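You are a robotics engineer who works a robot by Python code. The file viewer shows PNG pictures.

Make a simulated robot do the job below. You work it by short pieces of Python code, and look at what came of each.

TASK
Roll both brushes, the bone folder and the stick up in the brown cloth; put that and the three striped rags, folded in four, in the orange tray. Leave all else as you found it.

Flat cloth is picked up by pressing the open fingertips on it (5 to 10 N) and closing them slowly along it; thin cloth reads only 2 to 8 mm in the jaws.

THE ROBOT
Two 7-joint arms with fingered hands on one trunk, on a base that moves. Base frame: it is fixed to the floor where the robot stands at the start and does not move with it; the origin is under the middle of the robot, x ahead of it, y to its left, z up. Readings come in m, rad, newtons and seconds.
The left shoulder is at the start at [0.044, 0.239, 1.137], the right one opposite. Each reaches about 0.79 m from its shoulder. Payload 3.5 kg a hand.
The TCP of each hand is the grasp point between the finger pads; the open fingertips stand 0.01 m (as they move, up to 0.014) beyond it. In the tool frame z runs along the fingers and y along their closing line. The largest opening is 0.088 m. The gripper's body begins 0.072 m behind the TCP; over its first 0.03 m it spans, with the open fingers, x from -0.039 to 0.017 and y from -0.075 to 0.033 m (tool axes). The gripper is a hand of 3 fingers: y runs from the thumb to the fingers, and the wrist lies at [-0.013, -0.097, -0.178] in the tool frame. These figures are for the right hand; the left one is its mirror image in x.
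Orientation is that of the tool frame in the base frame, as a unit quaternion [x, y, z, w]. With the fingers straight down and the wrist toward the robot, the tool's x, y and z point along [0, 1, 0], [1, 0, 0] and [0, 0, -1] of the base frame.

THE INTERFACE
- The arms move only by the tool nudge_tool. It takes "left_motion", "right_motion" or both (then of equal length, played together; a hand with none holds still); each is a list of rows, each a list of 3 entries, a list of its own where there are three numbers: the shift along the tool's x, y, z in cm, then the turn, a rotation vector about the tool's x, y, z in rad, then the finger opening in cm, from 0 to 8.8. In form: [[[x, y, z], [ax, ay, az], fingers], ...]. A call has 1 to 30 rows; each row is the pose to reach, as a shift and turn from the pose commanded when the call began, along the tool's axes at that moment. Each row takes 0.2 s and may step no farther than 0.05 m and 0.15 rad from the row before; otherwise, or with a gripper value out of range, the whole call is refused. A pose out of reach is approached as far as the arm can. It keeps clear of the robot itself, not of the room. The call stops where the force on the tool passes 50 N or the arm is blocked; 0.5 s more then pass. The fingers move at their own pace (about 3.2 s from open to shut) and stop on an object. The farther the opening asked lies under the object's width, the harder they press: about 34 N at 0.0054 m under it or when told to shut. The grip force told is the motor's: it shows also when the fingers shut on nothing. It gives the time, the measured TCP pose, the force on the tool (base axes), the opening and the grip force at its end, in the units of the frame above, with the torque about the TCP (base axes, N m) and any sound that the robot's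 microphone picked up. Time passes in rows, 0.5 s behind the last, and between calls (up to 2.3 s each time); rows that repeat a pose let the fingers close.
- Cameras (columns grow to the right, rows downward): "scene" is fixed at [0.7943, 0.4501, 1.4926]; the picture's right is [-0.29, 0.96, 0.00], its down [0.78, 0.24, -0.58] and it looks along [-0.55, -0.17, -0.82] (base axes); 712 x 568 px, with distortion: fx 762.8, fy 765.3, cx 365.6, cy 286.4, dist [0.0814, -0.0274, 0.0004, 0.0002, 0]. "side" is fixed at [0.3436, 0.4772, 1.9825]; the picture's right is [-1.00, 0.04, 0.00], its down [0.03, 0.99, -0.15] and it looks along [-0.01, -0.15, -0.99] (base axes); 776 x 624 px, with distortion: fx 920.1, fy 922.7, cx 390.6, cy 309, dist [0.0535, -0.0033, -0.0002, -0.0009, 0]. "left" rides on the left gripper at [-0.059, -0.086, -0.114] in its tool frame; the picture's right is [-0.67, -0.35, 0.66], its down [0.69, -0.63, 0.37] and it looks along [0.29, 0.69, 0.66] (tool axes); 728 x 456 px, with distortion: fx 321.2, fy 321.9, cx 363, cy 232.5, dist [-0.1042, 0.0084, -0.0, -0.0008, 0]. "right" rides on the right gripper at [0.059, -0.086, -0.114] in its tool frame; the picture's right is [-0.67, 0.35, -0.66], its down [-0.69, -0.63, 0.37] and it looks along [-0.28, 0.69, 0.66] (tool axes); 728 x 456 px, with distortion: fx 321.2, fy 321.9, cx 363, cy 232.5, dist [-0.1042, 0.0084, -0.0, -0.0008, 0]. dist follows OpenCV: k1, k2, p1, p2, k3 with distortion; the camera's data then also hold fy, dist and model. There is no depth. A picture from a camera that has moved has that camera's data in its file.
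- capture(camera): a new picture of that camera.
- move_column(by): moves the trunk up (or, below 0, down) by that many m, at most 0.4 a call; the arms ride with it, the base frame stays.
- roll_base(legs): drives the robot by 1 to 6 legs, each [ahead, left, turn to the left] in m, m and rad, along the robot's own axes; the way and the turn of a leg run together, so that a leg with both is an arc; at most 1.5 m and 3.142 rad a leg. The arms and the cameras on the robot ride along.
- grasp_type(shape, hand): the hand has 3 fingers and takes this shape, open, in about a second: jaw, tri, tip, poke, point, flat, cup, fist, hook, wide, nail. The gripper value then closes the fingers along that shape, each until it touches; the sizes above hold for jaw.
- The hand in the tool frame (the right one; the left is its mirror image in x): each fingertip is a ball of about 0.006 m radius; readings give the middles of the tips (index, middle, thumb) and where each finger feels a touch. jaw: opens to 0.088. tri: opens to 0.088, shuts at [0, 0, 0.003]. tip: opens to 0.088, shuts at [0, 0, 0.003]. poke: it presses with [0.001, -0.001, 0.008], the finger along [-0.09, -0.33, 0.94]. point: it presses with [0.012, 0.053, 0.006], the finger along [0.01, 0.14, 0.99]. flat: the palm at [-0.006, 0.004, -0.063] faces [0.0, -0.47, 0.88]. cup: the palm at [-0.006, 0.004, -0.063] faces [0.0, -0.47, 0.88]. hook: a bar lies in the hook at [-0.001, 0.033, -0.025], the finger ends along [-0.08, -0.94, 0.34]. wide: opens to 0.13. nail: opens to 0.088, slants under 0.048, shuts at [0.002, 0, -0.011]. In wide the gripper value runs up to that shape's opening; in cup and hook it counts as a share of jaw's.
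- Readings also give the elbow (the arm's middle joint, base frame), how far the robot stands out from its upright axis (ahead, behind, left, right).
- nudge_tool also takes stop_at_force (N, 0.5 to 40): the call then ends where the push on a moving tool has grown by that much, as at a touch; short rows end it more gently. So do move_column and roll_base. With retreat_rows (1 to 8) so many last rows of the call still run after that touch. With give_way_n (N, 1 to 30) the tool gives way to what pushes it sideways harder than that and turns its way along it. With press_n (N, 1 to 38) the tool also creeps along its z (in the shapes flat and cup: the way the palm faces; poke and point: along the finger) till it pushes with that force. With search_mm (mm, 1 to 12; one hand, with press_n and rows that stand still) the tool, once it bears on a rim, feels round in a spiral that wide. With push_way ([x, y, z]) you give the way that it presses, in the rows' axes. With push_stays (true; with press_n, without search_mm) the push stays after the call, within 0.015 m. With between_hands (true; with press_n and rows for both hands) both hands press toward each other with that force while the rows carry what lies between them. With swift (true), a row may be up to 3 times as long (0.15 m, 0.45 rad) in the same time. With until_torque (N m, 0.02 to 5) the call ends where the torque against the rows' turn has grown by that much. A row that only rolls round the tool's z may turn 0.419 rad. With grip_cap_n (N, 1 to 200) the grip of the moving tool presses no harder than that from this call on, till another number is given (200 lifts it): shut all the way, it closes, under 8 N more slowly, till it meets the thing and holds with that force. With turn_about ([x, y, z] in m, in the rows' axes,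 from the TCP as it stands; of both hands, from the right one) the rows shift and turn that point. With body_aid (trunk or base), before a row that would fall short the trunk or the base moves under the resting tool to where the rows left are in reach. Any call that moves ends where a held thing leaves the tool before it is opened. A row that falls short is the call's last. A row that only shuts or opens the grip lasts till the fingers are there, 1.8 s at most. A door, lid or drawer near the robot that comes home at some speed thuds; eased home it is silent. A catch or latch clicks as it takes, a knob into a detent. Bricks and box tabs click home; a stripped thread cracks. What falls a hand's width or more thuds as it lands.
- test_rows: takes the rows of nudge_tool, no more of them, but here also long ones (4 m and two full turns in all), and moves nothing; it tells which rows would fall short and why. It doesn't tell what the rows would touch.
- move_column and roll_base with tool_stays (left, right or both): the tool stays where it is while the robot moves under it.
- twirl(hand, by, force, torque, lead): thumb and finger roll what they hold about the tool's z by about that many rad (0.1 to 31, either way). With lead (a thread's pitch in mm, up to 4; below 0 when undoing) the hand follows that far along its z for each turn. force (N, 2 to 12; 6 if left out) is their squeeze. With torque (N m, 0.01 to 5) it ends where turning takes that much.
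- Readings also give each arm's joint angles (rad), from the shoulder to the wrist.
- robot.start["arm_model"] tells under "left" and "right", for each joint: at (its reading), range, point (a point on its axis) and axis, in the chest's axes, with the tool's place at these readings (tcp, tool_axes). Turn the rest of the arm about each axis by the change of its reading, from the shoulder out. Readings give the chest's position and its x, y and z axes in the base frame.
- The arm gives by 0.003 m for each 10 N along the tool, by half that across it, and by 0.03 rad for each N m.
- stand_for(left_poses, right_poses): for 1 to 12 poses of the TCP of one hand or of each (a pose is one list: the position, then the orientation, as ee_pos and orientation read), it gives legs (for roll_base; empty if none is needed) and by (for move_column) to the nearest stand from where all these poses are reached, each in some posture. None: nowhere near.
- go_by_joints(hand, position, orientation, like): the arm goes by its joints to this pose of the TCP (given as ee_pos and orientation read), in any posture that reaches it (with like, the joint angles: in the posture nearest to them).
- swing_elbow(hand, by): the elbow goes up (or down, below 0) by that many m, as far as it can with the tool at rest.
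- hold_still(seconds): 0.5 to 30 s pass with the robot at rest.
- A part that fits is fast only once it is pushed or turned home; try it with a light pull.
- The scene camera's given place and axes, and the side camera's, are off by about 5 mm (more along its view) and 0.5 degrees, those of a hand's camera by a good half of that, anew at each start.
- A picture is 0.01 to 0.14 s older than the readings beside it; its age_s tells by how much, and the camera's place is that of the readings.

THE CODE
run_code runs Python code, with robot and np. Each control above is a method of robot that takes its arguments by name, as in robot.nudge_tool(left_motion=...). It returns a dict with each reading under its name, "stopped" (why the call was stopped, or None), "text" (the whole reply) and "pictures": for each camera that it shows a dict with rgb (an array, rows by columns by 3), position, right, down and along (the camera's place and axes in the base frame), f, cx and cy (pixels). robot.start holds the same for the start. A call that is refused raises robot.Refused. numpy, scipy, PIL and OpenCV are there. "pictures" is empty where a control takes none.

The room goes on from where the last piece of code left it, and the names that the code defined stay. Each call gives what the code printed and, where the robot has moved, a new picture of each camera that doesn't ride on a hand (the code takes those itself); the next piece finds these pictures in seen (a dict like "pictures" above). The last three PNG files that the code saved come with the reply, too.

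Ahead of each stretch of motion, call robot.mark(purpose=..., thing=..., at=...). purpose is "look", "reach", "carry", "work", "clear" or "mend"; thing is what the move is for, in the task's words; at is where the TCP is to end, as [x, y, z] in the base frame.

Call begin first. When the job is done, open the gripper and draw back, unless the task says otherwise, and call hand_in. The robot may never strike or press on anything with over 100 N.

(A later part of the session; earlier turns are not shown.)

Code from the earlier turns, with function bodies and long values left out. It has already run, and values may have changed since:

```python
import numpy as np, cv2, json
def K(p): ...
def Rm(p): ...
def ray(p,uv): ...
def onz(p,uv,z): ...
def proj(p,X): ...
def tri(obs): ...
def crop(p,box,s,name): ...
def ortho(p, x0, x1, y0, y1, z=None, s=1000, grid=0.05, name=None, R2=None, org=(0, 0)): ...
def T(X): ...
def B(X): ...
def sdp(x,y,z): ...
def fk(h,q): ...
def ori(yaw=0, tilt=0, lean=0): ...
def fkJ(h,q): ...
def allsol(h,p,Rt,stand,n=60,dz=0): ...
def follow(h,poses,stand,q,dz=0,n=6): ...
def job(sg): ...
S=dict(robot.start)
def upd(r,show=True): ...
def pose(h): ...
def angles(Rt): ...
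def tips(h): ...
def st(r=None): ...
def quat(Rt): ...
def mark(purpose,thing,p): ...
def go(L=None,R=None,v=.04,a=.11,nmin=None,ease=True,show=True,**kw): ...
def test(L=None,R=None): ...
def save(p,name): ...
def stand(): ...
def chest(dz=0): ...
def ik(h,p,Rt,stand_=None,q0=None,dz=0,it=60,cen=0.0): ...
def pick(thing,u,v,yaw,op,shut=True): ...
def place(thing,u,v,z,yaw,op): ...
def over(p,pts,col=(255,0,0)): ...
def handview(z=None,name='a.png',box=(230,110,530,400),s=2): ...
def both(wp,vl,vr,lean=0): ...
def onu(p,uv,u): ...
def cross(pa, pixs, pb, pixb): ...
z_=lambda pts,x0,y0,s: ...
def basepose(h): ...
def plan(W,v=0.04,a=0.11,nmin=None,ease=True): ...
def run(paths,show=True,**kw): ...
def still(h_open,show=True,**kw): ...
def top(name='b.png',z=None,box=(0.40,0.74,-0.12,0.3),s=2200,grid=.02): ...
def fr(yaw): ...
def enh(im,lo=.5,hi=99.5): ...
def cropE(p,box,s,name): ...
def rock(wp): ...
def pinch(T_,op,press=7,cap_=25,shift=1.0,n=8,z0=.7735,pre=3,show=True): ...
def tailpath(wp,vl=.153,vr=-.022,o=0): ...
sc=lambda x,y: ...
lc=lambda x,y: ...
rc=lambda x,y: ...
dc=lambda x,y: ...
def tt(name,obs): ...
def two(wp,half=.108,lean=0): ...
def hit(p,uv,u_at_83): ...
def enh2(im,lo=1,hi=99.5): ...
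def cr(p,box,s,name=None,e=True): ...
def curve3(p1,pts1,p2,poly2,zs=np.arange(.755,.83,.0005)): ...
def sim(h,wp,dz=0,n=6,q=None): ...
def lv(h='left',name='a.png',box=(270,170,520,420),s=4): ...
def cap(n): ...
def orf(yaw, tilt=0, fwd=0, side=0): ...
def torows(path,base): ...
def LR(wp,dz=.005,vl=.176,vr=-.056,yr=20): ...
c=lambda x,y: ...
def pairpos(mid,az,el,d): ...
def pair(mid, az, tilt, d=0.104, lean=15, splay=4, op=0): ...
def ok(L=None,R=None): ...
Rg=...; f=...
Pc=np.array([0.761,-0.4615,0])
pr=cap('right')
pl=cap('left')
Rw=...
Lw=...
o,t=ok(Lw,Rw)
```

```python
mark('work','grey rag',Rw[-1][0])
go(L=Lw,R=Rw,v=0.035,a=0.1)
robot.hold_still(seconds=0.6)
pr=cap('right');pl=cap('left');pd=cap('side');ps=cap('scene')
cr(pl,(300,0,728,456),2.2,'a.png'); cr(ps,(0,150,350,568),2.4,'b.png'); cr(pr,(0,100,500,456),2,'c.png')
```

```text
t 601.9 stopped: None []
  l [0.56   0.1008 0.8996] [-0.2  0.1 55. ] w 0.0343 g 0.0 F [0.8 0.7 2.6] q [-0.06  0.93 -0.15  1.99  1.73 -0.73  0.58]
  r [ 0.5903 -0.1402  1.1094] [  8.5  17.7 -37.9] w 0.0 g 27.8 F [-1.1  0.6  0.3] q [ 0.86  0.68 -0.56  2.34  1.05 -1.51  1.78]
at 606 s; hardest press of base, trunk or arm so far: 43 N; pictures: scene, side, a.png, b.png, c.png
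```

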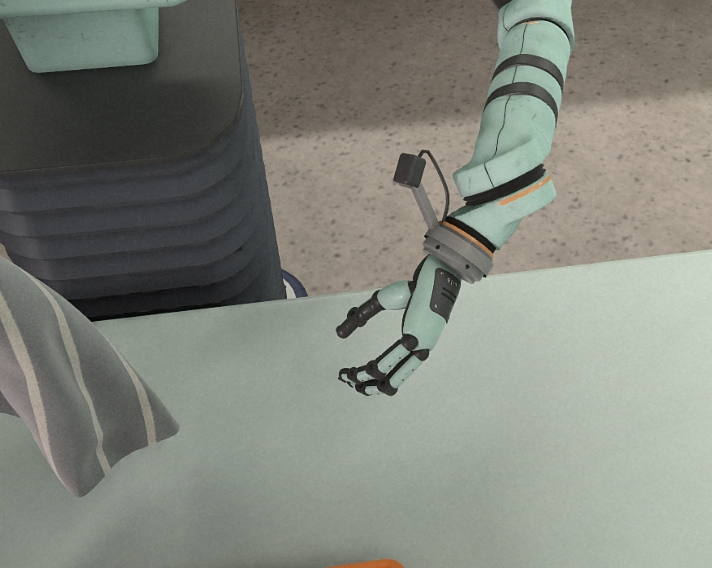

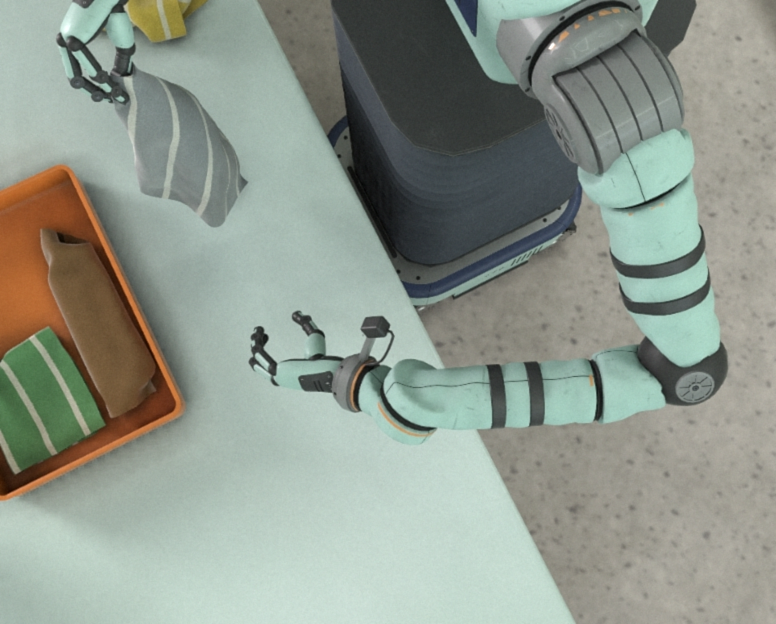

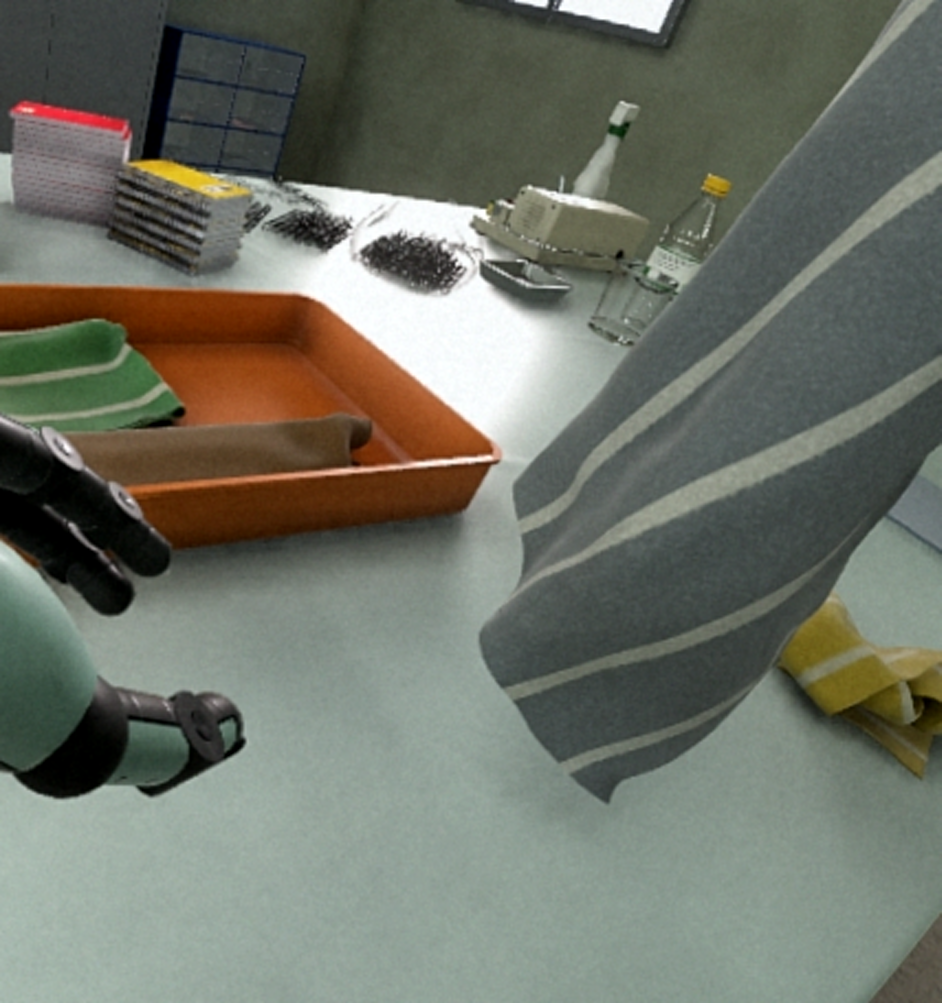

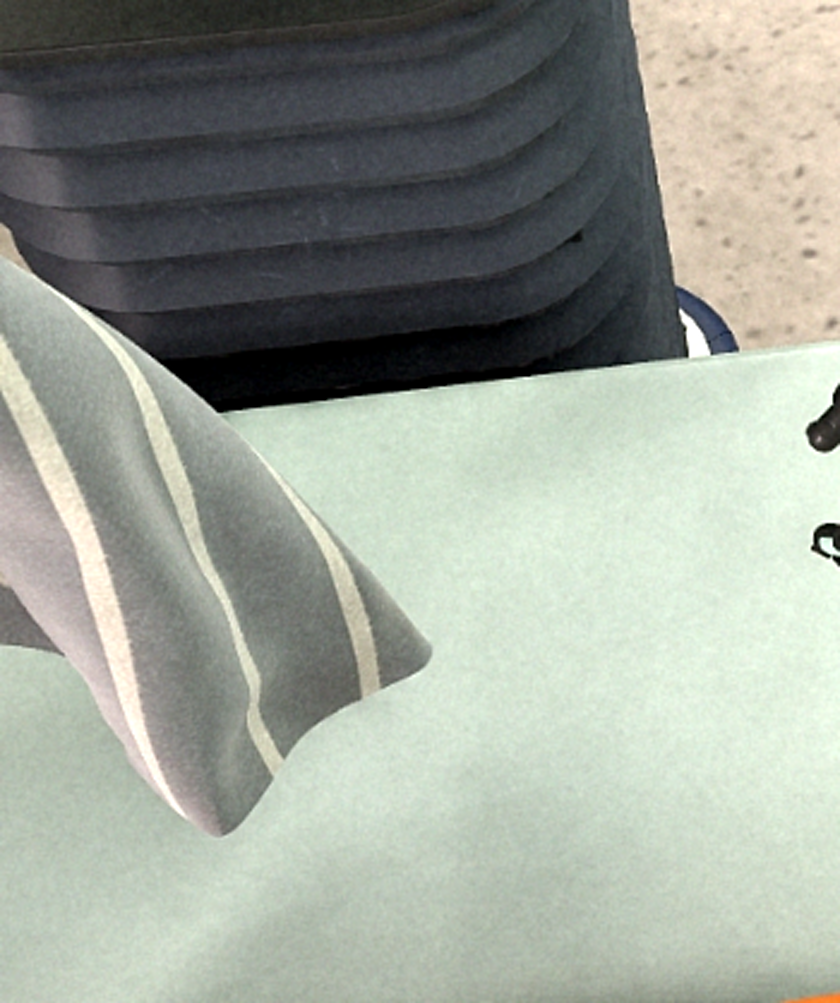

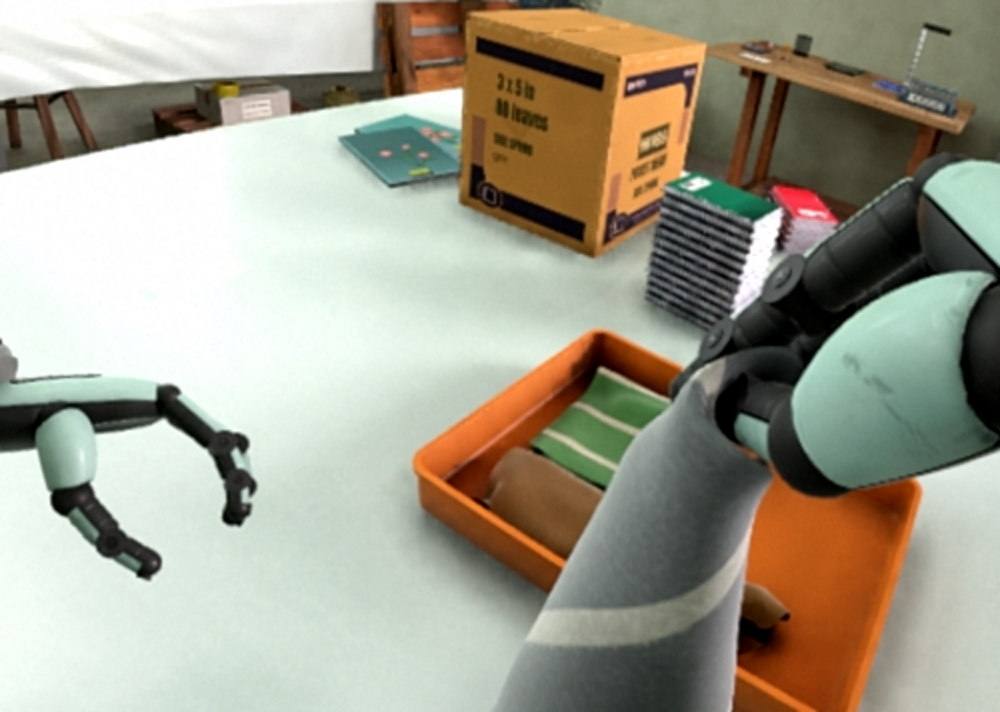

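```python
cr(pd,(50,20,290,260),4.2,'a.png'); cr(pr,(200,230,480,456),4,'b.png'); cr(pl,(480,0,728,400),2.6,'c.png')
tt('tipA',[(pd,(247,181)),(pl,(576,365))])
tt('tipB',[(pd,(218,226)),(pl,(518,291)),(ps,(179,430))])
tt('tipC',[(pd,(141,192)),(pl,(533,222)),(ps,(81,497))])
```

```text
tipA [ 0.5194 -0.1187  0.7792] [array([-0.1,  0.1]), array([0.2, 0.2])]
tipB [ 0.5795 -0.0621  0.8321] [array([-1. ,  2.2]), array([3.4, 1.5]), array([-0.3,  0.2])]
tipC [ 0.6435 -0.1373  0.8526] [array([1.1, 2.4]), array([ 6.1, -0.3]), array([1.3, 4.7])]
at 606 s; hardest press of base, trunk or arm so far: 43 N; pictures: a.png, b.png, c.png
```

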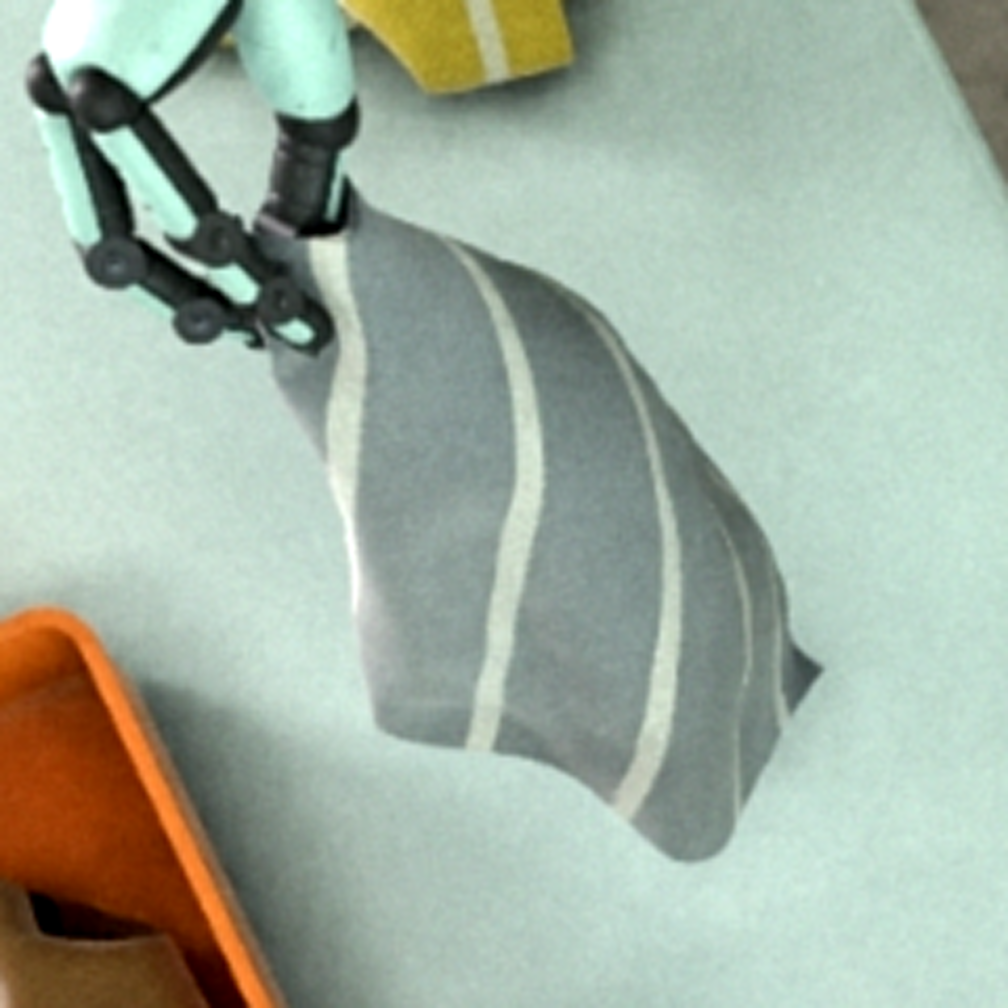

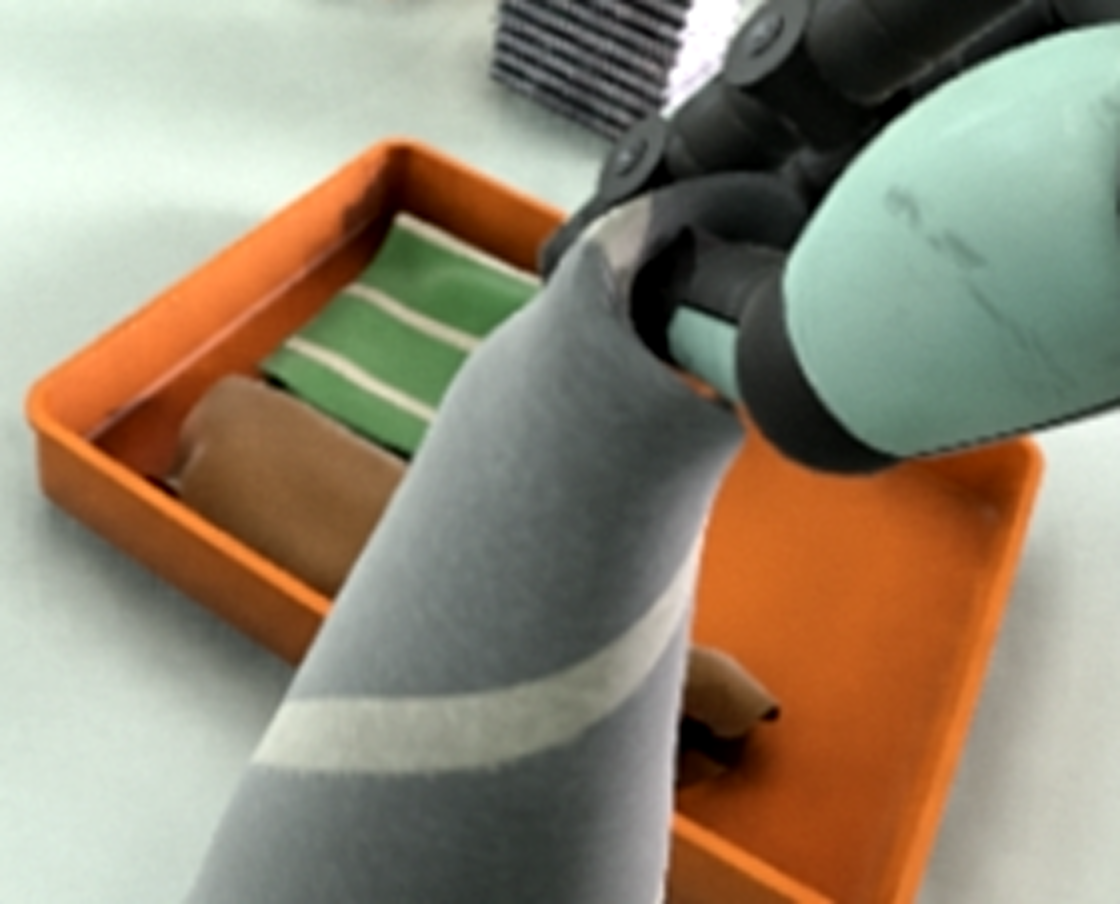

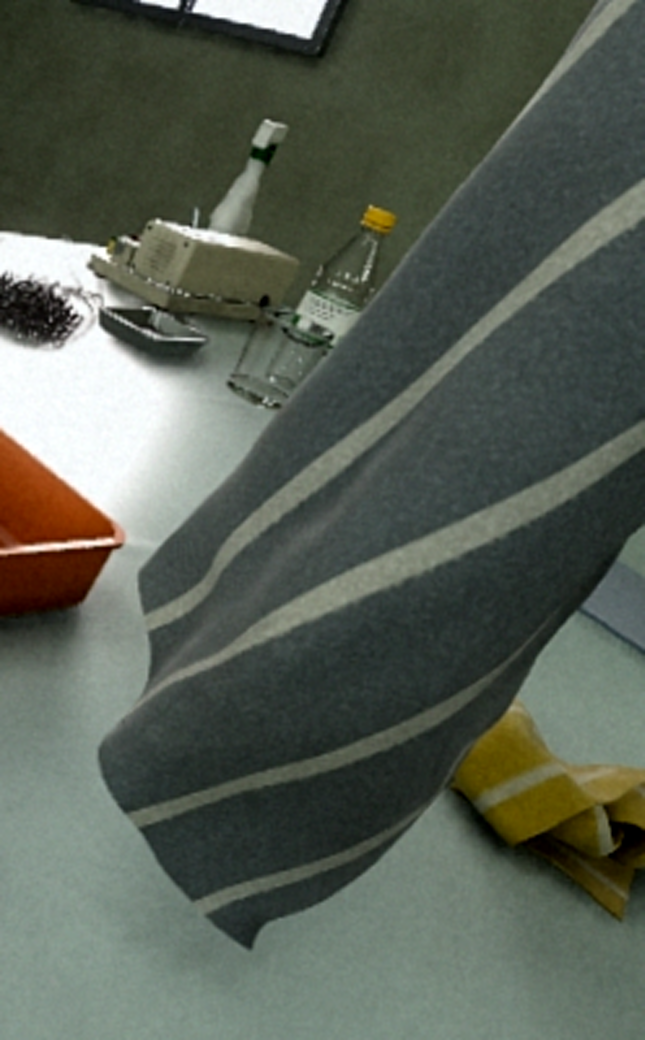

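```python
Rw=[((0.61,-0.12,1.13),ori(40,8,0),0),((0.635,-0.09,1.125),ori(72,0,48),0)]
sim('right',Rw,n=4)
o,t=ok(None,Rw); print(o,t[:200])
if o:
    mark('work','grey rag',Rw[-1][0])
    go(R=Rw,v=0.035,a=0.1)
    robot.hold_still(seconds=0.8)
    pr=cap('right');pl=cap('left');pd=cap('side');ps=cap('scene')
    cr(pl,(300,0,728,456),2.2,'a.png'); cr(pd,(30,60,290,300),4,'b.png'); cr(pr,(0,100,500,456),2,'c.png')
```

```text
r [ 0.61 -0.12  1.13] [40.  8. -0.] [ 1.37  0.68 -0.8   2.02  1.55 -1.72  1.32] 0.0 [ 0.5  -0.47  1.18]
r [ 0.635 -0.09   1.125] [72. -0. 48.] [ 1.49  0.56 -1.04  2.04  1.16 -1.74  0.69] 0.0 [ 0.51 -0.42  1.19]
True every row is in reach
right fingertips at the last pose, as now bent (base frame): [[0.613, 0.182, 1.12], [0.623, 0.191, 1.133], [0.617, 0.185, 1.128]]
t 611.3 stopped: None []
  l [0.5607 0.101  0.8991] [-0.3  0.1 55.1] w 0.0343 g 0.0 F [-0.1  0.7  2.9] q [-0.06  0.93 -0.16  1.99  1.73 -0.73  0.58]
  r [ 0.6354 -0.0896  1.1252] [71.4  0.1 48. ] w 0.0 g 28.1 F [-1.7  2.   1.7] q [ 1.45  0.54 -0.99  2.05  1.17 -1.8   0.69]
at 612 s; hardest press of base, trunk or arm so far: 43 N; pictures: scene, side, a.png, b.png, c.png
```

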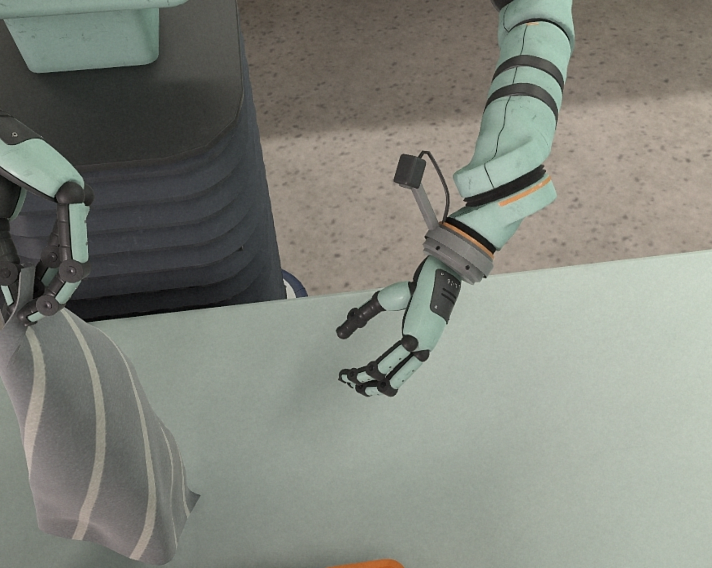

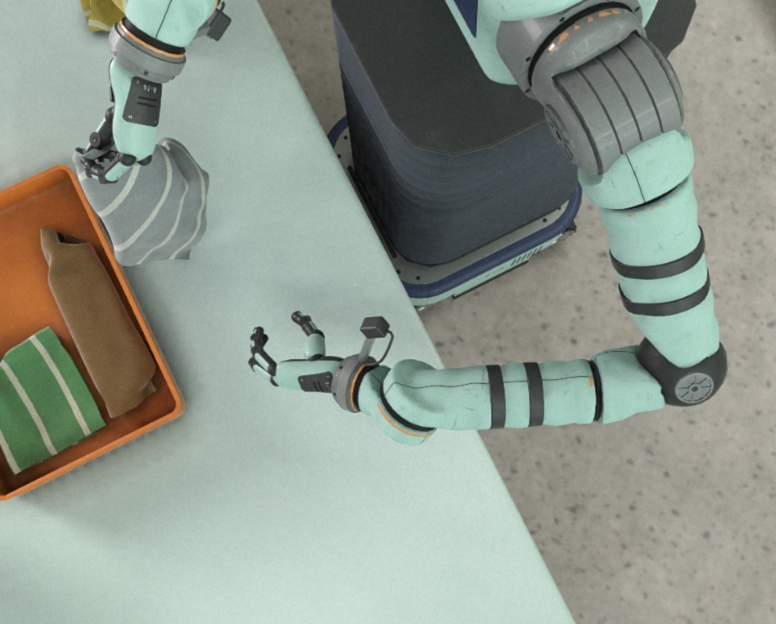

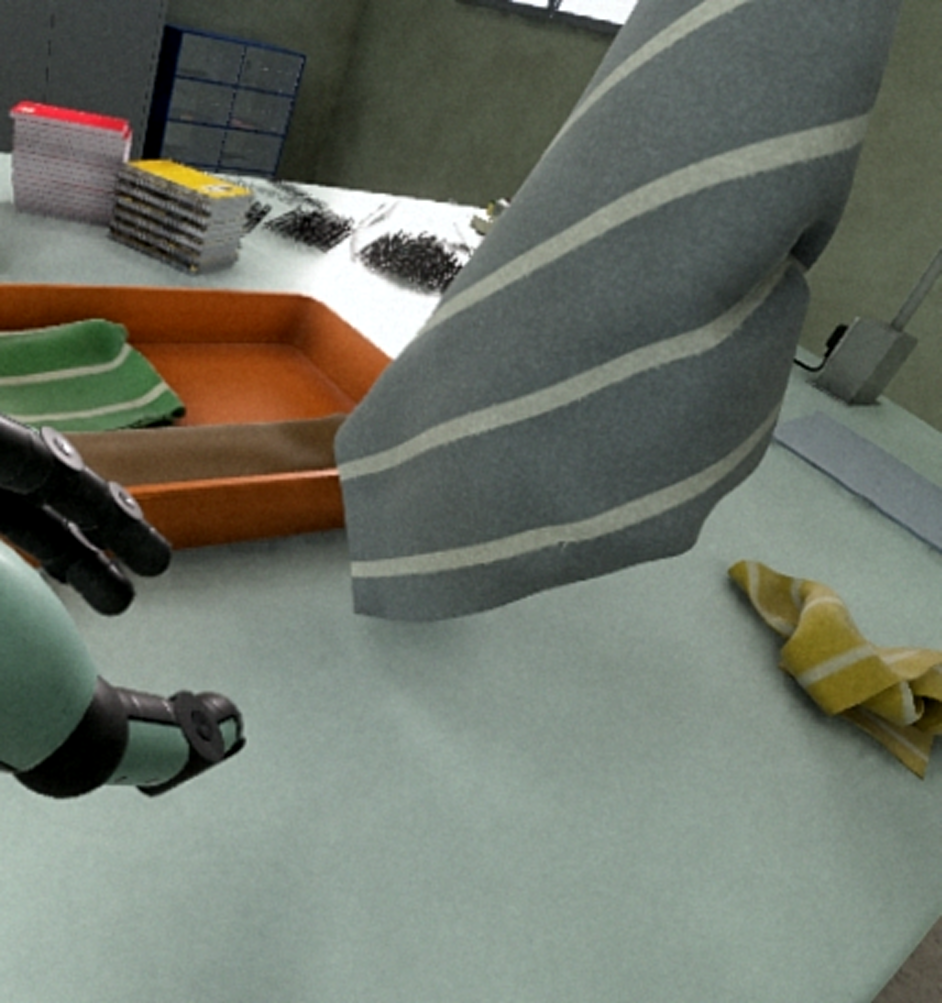

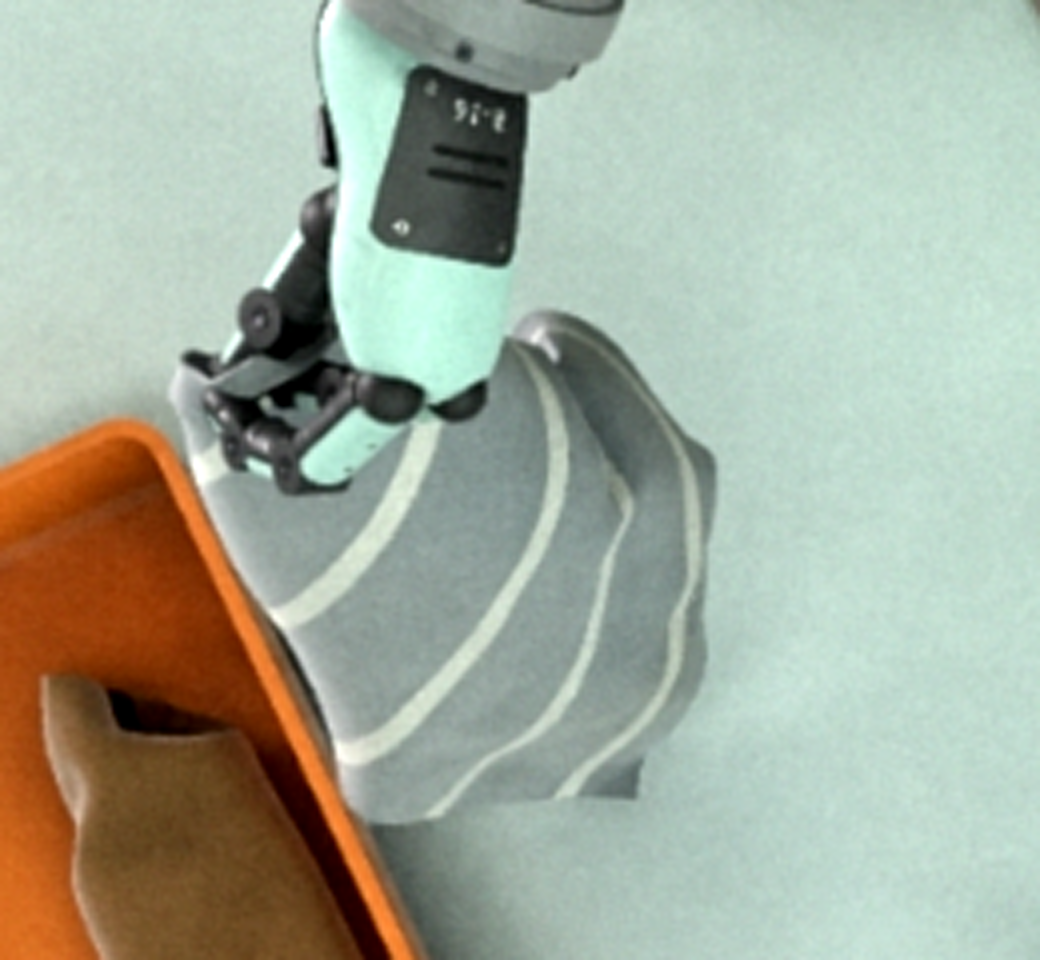

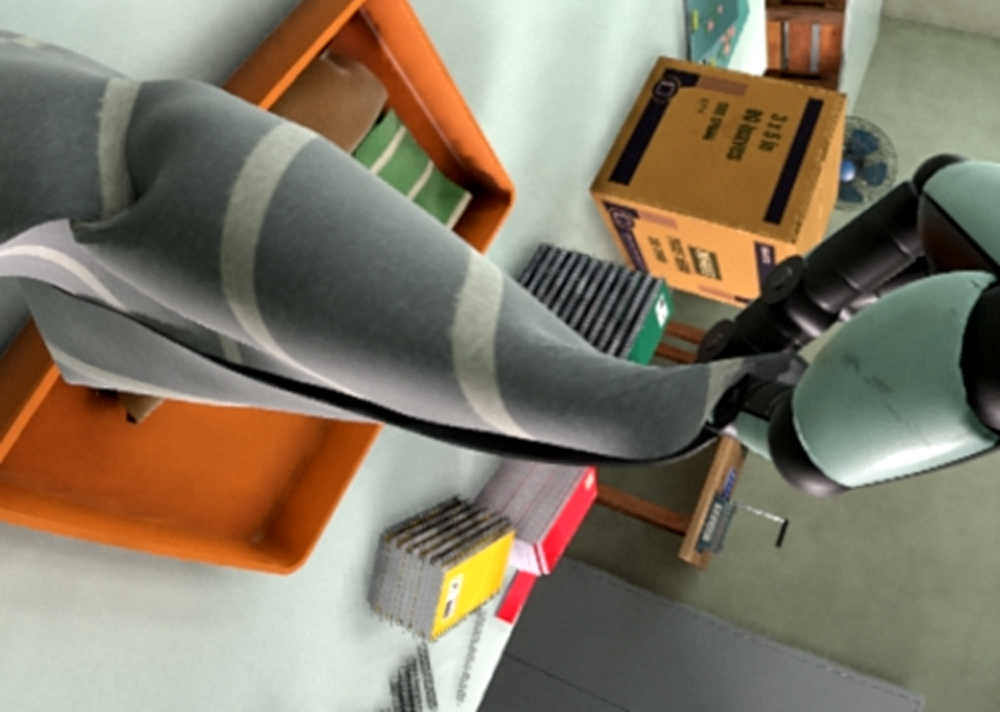

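```python
tt('D',[(pl,(461.5,278.5)),(pd,(189,259.5)),(ps,(200,495))])
tt('s1 (D-C3)',[(pl,(460,259)),(pd,(171,259)),(ps,(187,513))])
tt('s2 (D-C3)',[(pl,(454,215)),(pd,(138,263))])
tt('s3',[(pd,(115,248)),(ps,(133,557))])
tt('s4',[(pd,(101,213)),(ps,(76,538))])
tt('lobe',[(pl,(615,249)),(pd,(209,177))])
for uv in [(500,281),(520,275)]:
    print(T(onz(pl,uv,0.775)))
cr(pl,(430,170,680,310),4.4,'a.png'); cr(ps,(100,420,260,568),6,'b.png')
```

```text
D [ 0.6319 -0.0489  0.7985] [array([ 1.7, -0.2]), array([0.7, 1.2]), array([-0.4,  1.1])]
s1 (D-C3) [ 0.651  -0.058   0.8064] [array([ 2.6, -0.4]), array([1. , 0.8]), array([1. , 2.1])]
s2 (D-C3) [ 0.6891 -0.0637  0.8337] [array([2.1, 0.5]), array([-0.5,  1.8])]
s3 [ 0.7    -0.0882  0.8638] [array([-0.6, -1.6]), array([2.6, 0.2])]
s4 [ 0.691  -0.1223  0.9001] [array([-0.6, -1.4]), array([2.5, 0.1])]
lobe [ 0.5573 -0.1047  0.8953] [array([0.4, 0.2]), array([-0.2,  0.2])]
[ 0.6349 -0.1165  0.775 ]
[ 0.6369 -0.1517  0.775 ]
at 612 s; hardest press of base, trunk or arm so far: 43 N; pictures: a.png, b.png
```

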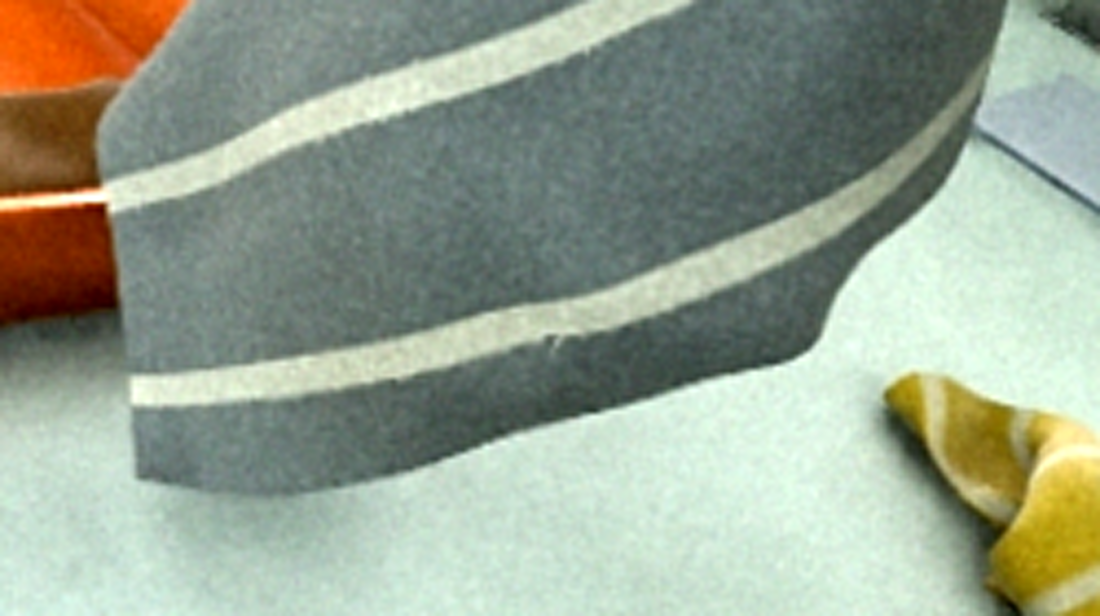

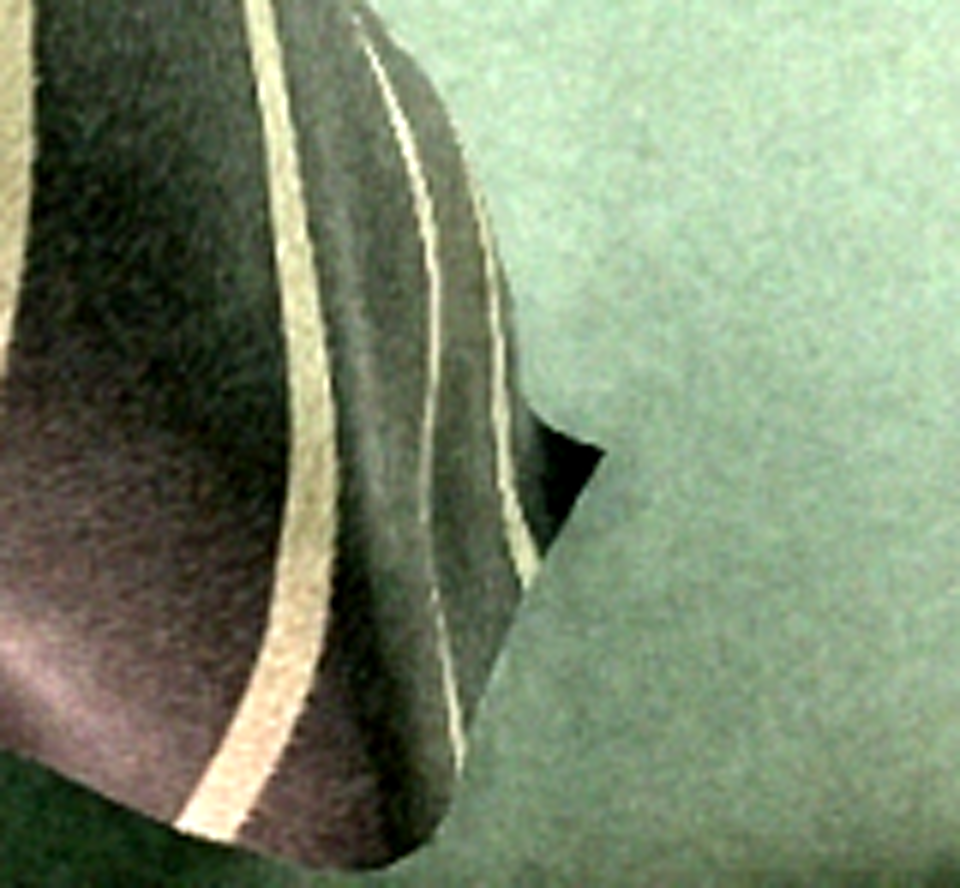

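```python
tt('e2',[(pd,(189.7,251)),(ps,(191,490.5))])
Rl=ori(-95,55,0)
Lw=[((0.60,0.06,0.885),ori(-45,28,30),0.03),((0.637,-0.012,0.85),Rl,0.028)]
Rw=[((0.635,-0.09,1.148),ori(72,0,48),0),((0.635,-0.09,1.165),ori(72,0,48),0)]
sim('left',Lw,n=4)
o,t=ok(Lw,Rw); print(o,t[:200])
if o:
    mark('reach','grey rag, lowest corner',(0.636,-0.062,0.843))
    go(L=Lw,R=Rw,v=0.03,a=0.11)
    print(T(S['left_elbow']))
    pr=cap('right');pl=cap('left');pd=cap('side');ps=cap('scene')
    cr(pl,(250,130,560,420),3.4,'a.png'); cr(pd,(110,180,270,340),6,'b.png'); cr(ps,(100,400,300,568),5,'c.png')
```

```text
e2 [ 0.6264 -0.0578  0.8023] [array([0.3, 1.3]), array([-1.9, -0.3])]
l [0.6   0.06  0.885] [-45.  28.  30.] [ 0.25  0.68 -0.16  1.61  2.17 -1.25 -0.44] 0.0 [0.28 0.29 0.97]
l [ 0.637 -0.012  0.85 ] [-95.  55.  -0.] [ 0.68  0.31 -0.07  0.7   2.64 -2.08 -1.14] 0.0 [0.4  0.17 0.98]
True every row is in reach
left fingertips at the last pose, as now bent (base frame): [[0.584, 0.24, 0.867], [0.597, 0.245, 0.867], [0.58, 0.268, 0.829]]
right fingertips at the last pose, as now bent (ba
t 616.3 stopped: None []
  l [ 0.6372 -0.0121  0.8501] [-94.6  55.1   0.3] w 0.0266 g 0.0 F [1.2 0.3 2.5] q [ 0.66  0.32 -0.08  0.74  2.65 -2.05 -1.13]
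  r [ 0.635  -0.0907  1.1648] [72.2  0.1 48.3] w 0.0 g 27.8 F [-3.2  1.2  2.3] q [ 1.53  0.56 -0.94  2.03  1.28 -1.83  0.67]
[0.3946 0.1747 0.974 ]
at 617 s; hardest press of base, trunk or arm so far: 43 N; pictures: scene, side, a.png, b.png, c.png
```

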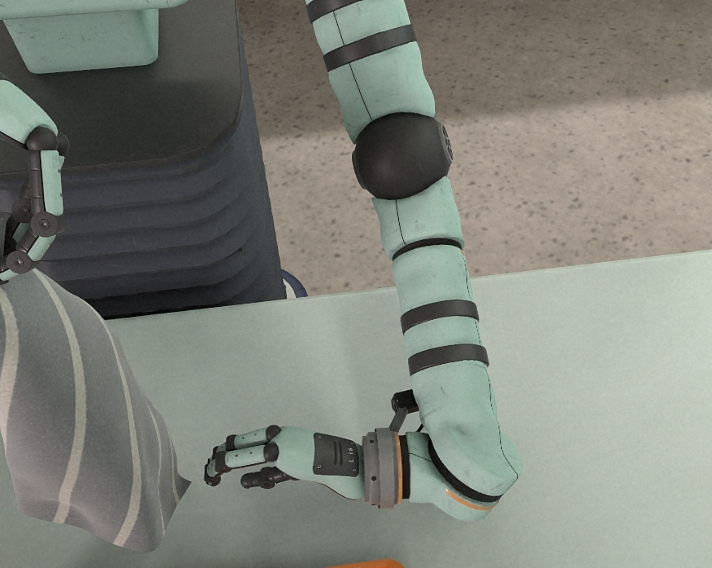

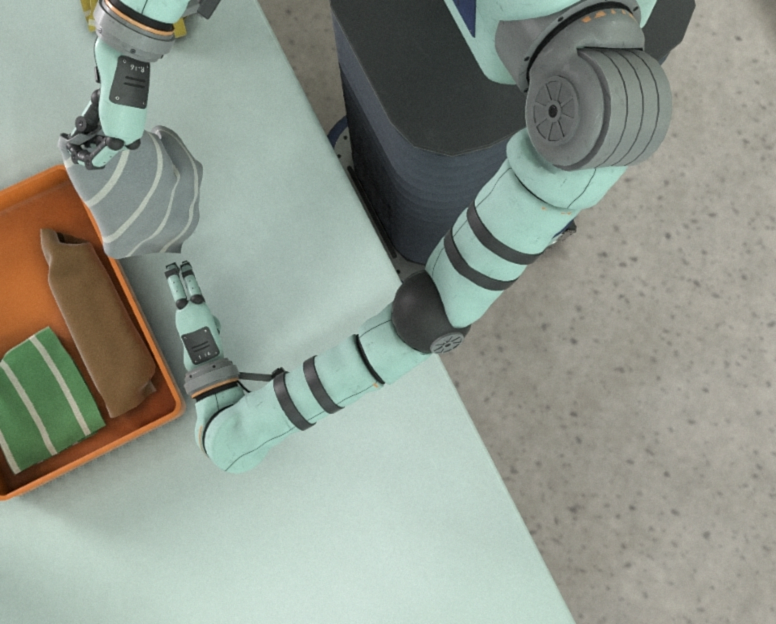

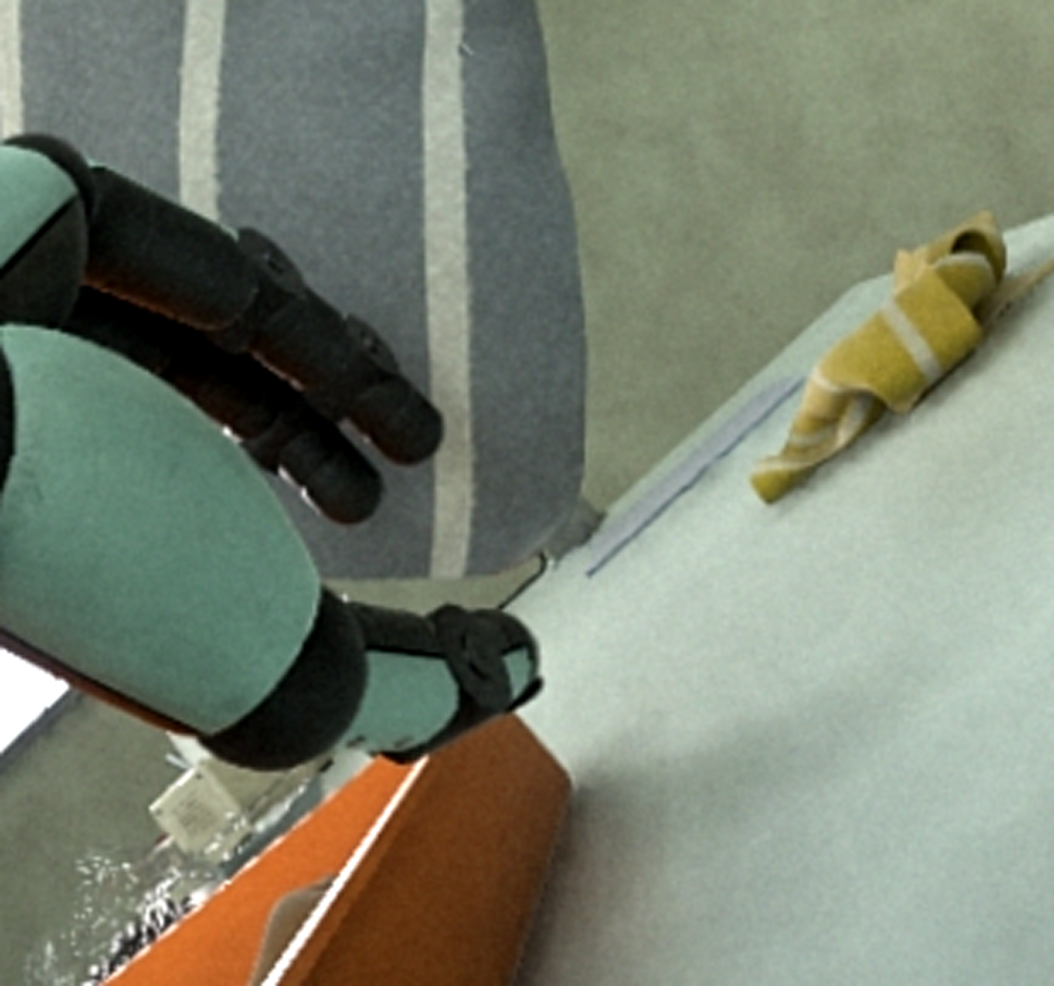

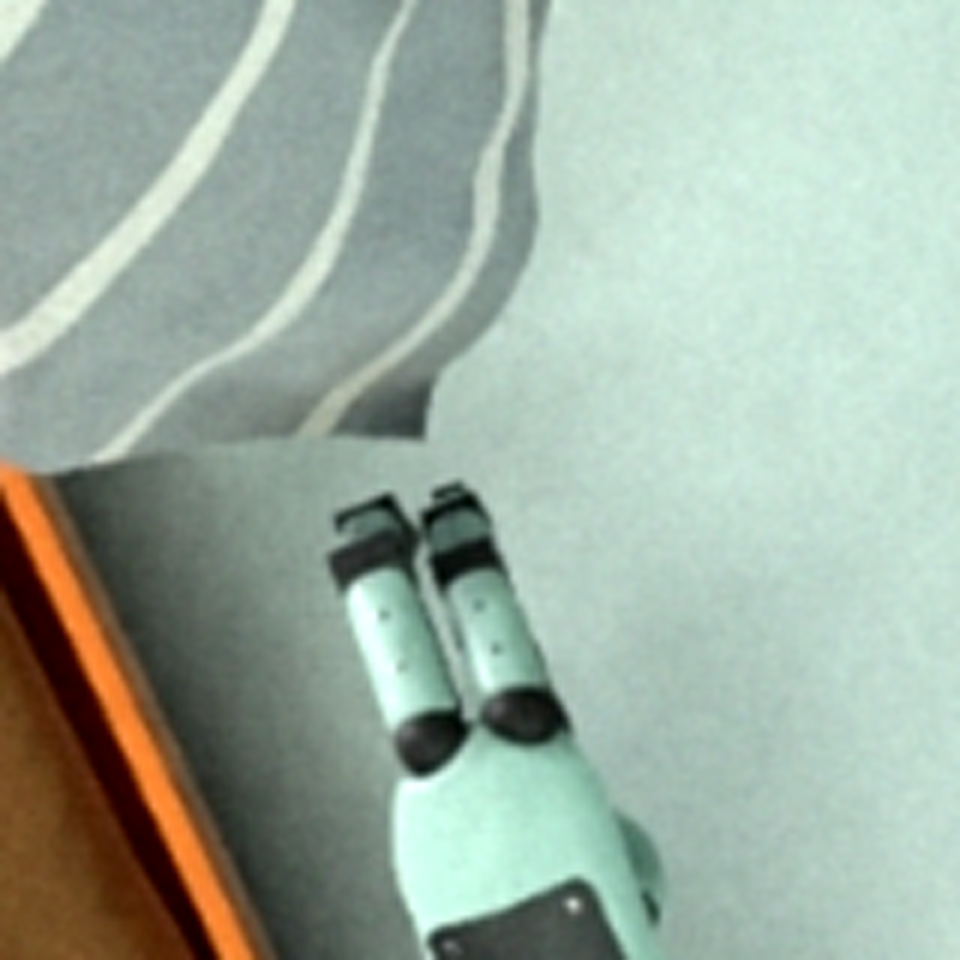

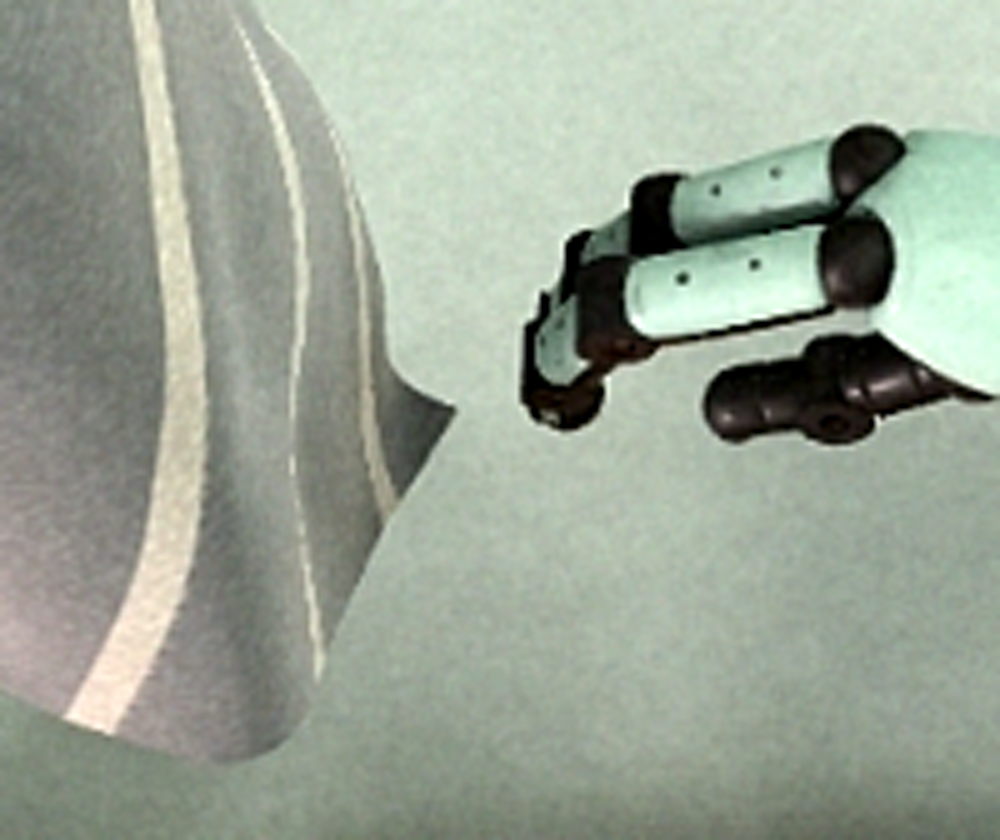

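```python
tt('D',[(pd,(180.8,253.3)),(ps,(191.6,481.6))])
tt('D3',[(pl,(408,293)),(pd,(180.8,253.3)),(ps,(191.6,481.6))])
tt('s1',[(pl,(381.8,299.7)),(pd,(162,252.5)),(ps,(178,503))])
import numpy as np
# stripe s1 and the long edge, matched between left and side/scene views
def match(pa,uv,pb,poly):
    o,d=ray(pa,uv)[:2]
    best=None
    poly=np.array(poly,float)
    dense=np.concatenate([np.linspace(poly[i],poly[i+1],30) for i in range(len(poly)-1)])
    for t in np.arange(0.05,0.5,0.0005):
        X=o+t*d; q=np.array(proj(pb,X)).ravel()[:2]; e=np.min(np.linalg.norm(dense-q,axis=1))
        if best is None or e<best[0]: best=(e,X)
    return np.round(T(best[1]),4),round(best[0],1)
print(ray(pl,(382,280)))
s1side=[(162,252.5),(167,246),(175,239),(183,231.5),(189,223),(191.5,212),(193,202),(196,192),(196,180)]
edside=[(180.8,253.3),(181.3,247),(183,242),(190,235.5),(196,227),(199.5,218),(199,207),(200,190)]
for uv in [(382.5,285),(383,265),(382,240),(381,200)]: print('s1',match(pl,uv,pd,s1side))
for uv in [(415,286),(421,275),(422,250),(421,215)]: print('edge',match(pl,uv,pd,edside))
print(tips('left'))
```

```text
D [ 0.6337 -0.0498  0.8398] [array([0.2, 0.8]), array([-1.2, -0.2])]
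D3 [ 0.6337 -0.0501  0.8382] [array([ 0.2, -0.9]), array([0.4, 0.9]), array([-1.2,  0.5])]
s1 [ 0.653  -0.0602  0.8451] [array([-1. ,  1.1]), array([0.6, 0.2]), array([-1. , -0.5])]
(array([0.4787, 0.3708, 0.8456]), array([ 0.6423, -0.7653,  0.0421]))
s1 (array([ 0.6459, -0.0622,  0.8517]), np.float64(0.2))
s1 (array([ 0.637 , -0.0624,  0.8608]), np.float64(0.1))
s1 (array([ 0.6265, -0.0613,  0.8726]), np.float64(0.0))
s1 (array([ 0.6097, -0.0613,  0.8913]), np.float64(0.1))
edge (array([ 0.63  , -0.0583,  0.8379]), np.float64(0.0))
edge (array([ 0.6235, -0.0631,  0.8403]), np.float64(0.2))
edge (array([ 0.6125, -0.0631,  0.8511]), np.float64(0.1))
edge (array([ 0.5983, -0.0656,  0.8675]), np.float64(0.1))
[[ 0.6313 -0.0259  0.8643]
 [ 0.6453 -0.0282  0.8648]
 [ 0.6379 -0.0034  0.8319]]
at 617 s; hardest press of base, trunk or arm so far: 43 N; pictures: none, as the robot has not moved
```

```python
def axesR(z,y):
    z=np.array(z,float);z/=np.linalg.norm(z); y=np.array(y,float); y-=z*(y@z); y/=np.linalg.norm(y)
    return np.c_[np.cross(y,z),y,z]
c,s=np.cos(np.radians(22)),np.sin(np.radians(22))
Rf=axesR((0,-c,s),(0,-s,-c)); Rm=axesR((0,-0.98,-0.2),(1,0,0))
print('flipped'); sim('left',[((0.637,-0.0,0.855),Rm,0.03),((0.637,-0.03,0.84),Rf,0.03),((0.637,-0.062,0.852),Rf,0.03),((0.58,0.0,1.0),ori(0,0,60),0),((0.56,-0.05,1.12),ori(0,15,10),0)],n=6)
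print('left yaw +45'); sim('left',[((0.56,0.0,1.0),ori(0,0,40),0),((0.52,-0.05,1.06),ori(45,10,20),0),((0.42,-0.15,0.9),ori(45,10,20),0),((0.53,-0.04,0.78),ori(45,0,20),0)],n=6)
print('right yaw -45'); sim('right',[((0.6,-0.2,1.05),ori(0,0,-30),0),((0.52,-0.22,1.06),ori(-45,10,-20),0),((0.42,-0.12,0.9),ori(-45,10,-20),0),((0.53,-0.23,0.78),ori(-45,0,-20),0)],n=6)
```

```text
flipped
l [ 0.637 -0.     0.855] [ 0. -0. 78.] [ 0.18  0.33 -0.09  1.48  1.97 -0.94  0.23] 0.0 [0.26 0.2  0.92]
l [ 0.637 -0.03   0.84 ] [ -90.  -68. -180.] [ 0.54  0.48 -0.46  1.01  2.47 -1.51  1.79] 0.0 [0.36 0.22 0.96]
l [ 0.637 -0.062  0.852] [ -90.  -68. -180.] [ 0.51  0.39 -0.35  1.1   2.31 -1.52  1.9 ] 0.0 [0.35 0.2  0.95]
l [0.58 0.   1.  ] [ 0. -0. 60.] [ 0.16  0.6  -0.08  2.22  1.41 -1.18  1.22] 0.0 [0.25 0.27 0.95]
l [ 0.56 -0.05  1.12] [ 0. 15. 10.] [ 1.05  0.61 -0.54  2.46  1.83 -2.81  2.54] 0.0061 [0.47 0.21 1.09]
left yaw +45
l [0.56 0.   1.  ] [ 0. -0. 40.] [ 0.29  0.72 -0.19  2.38  1.28 -1.52  1.53] 0.0 [0.29 0.29 0.98]
l [ 0.52 -0.05  1.06] [45. 10. 20.] [ 0.38 -0.35 -0.64  2.42  0.14 -2.8   1.98] 0.0033 [ 0.29 -0.02  0.94]
l [ 0.42 -0.15  0.9 ] [45. 10. 20.] [-0.13 -0.17 -1.19  2.1  -0.39 -2.26  2.27] 0.0 [0.14 0.03 0.91]
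l [ 0.53 -0.04  0.78] [45. -0. 20.] [-0.01  0.1  -0.66  1.98 -0.06 -1.73  2.06] 0.0 [0.19 0.12 0.9 ]
right yaw -45
r [ 0.6  -0.2   1.05] [  0.  -0. -30.] [ 0.92  0.87 -0.67  2.26  1.31 -1.64  1.99] 0.0 [ 0.42 -0.56  1.09]
r [ 0.52 -0.22  1.06] [-45.  10. -20.] [ 0.38 -0.35 -0.63  2.42  0.15 -2.81  1.98] 0.0022 [ 0.29 -0.25  0.94]
r [ 0.42 -0.12  0.9 ] [-45.  10. -20.] [-0.13 -0.17 -1.19  2.11 -0.39 -2.27  2.27] 0.0 [ 0.14 -0.3   0.91]
r [ 0.53 -0.23  0.78] [-45.  -0. -20.] [-0.01  0.1  -0.66  1.98 -0.06 -1.73  2.06] 0.0 [ 0.19 -0.39  0.89]
at 617 s; hardest press of base, trunk or arm so far: 43 N; pictures: none, as the robot has not moved
```

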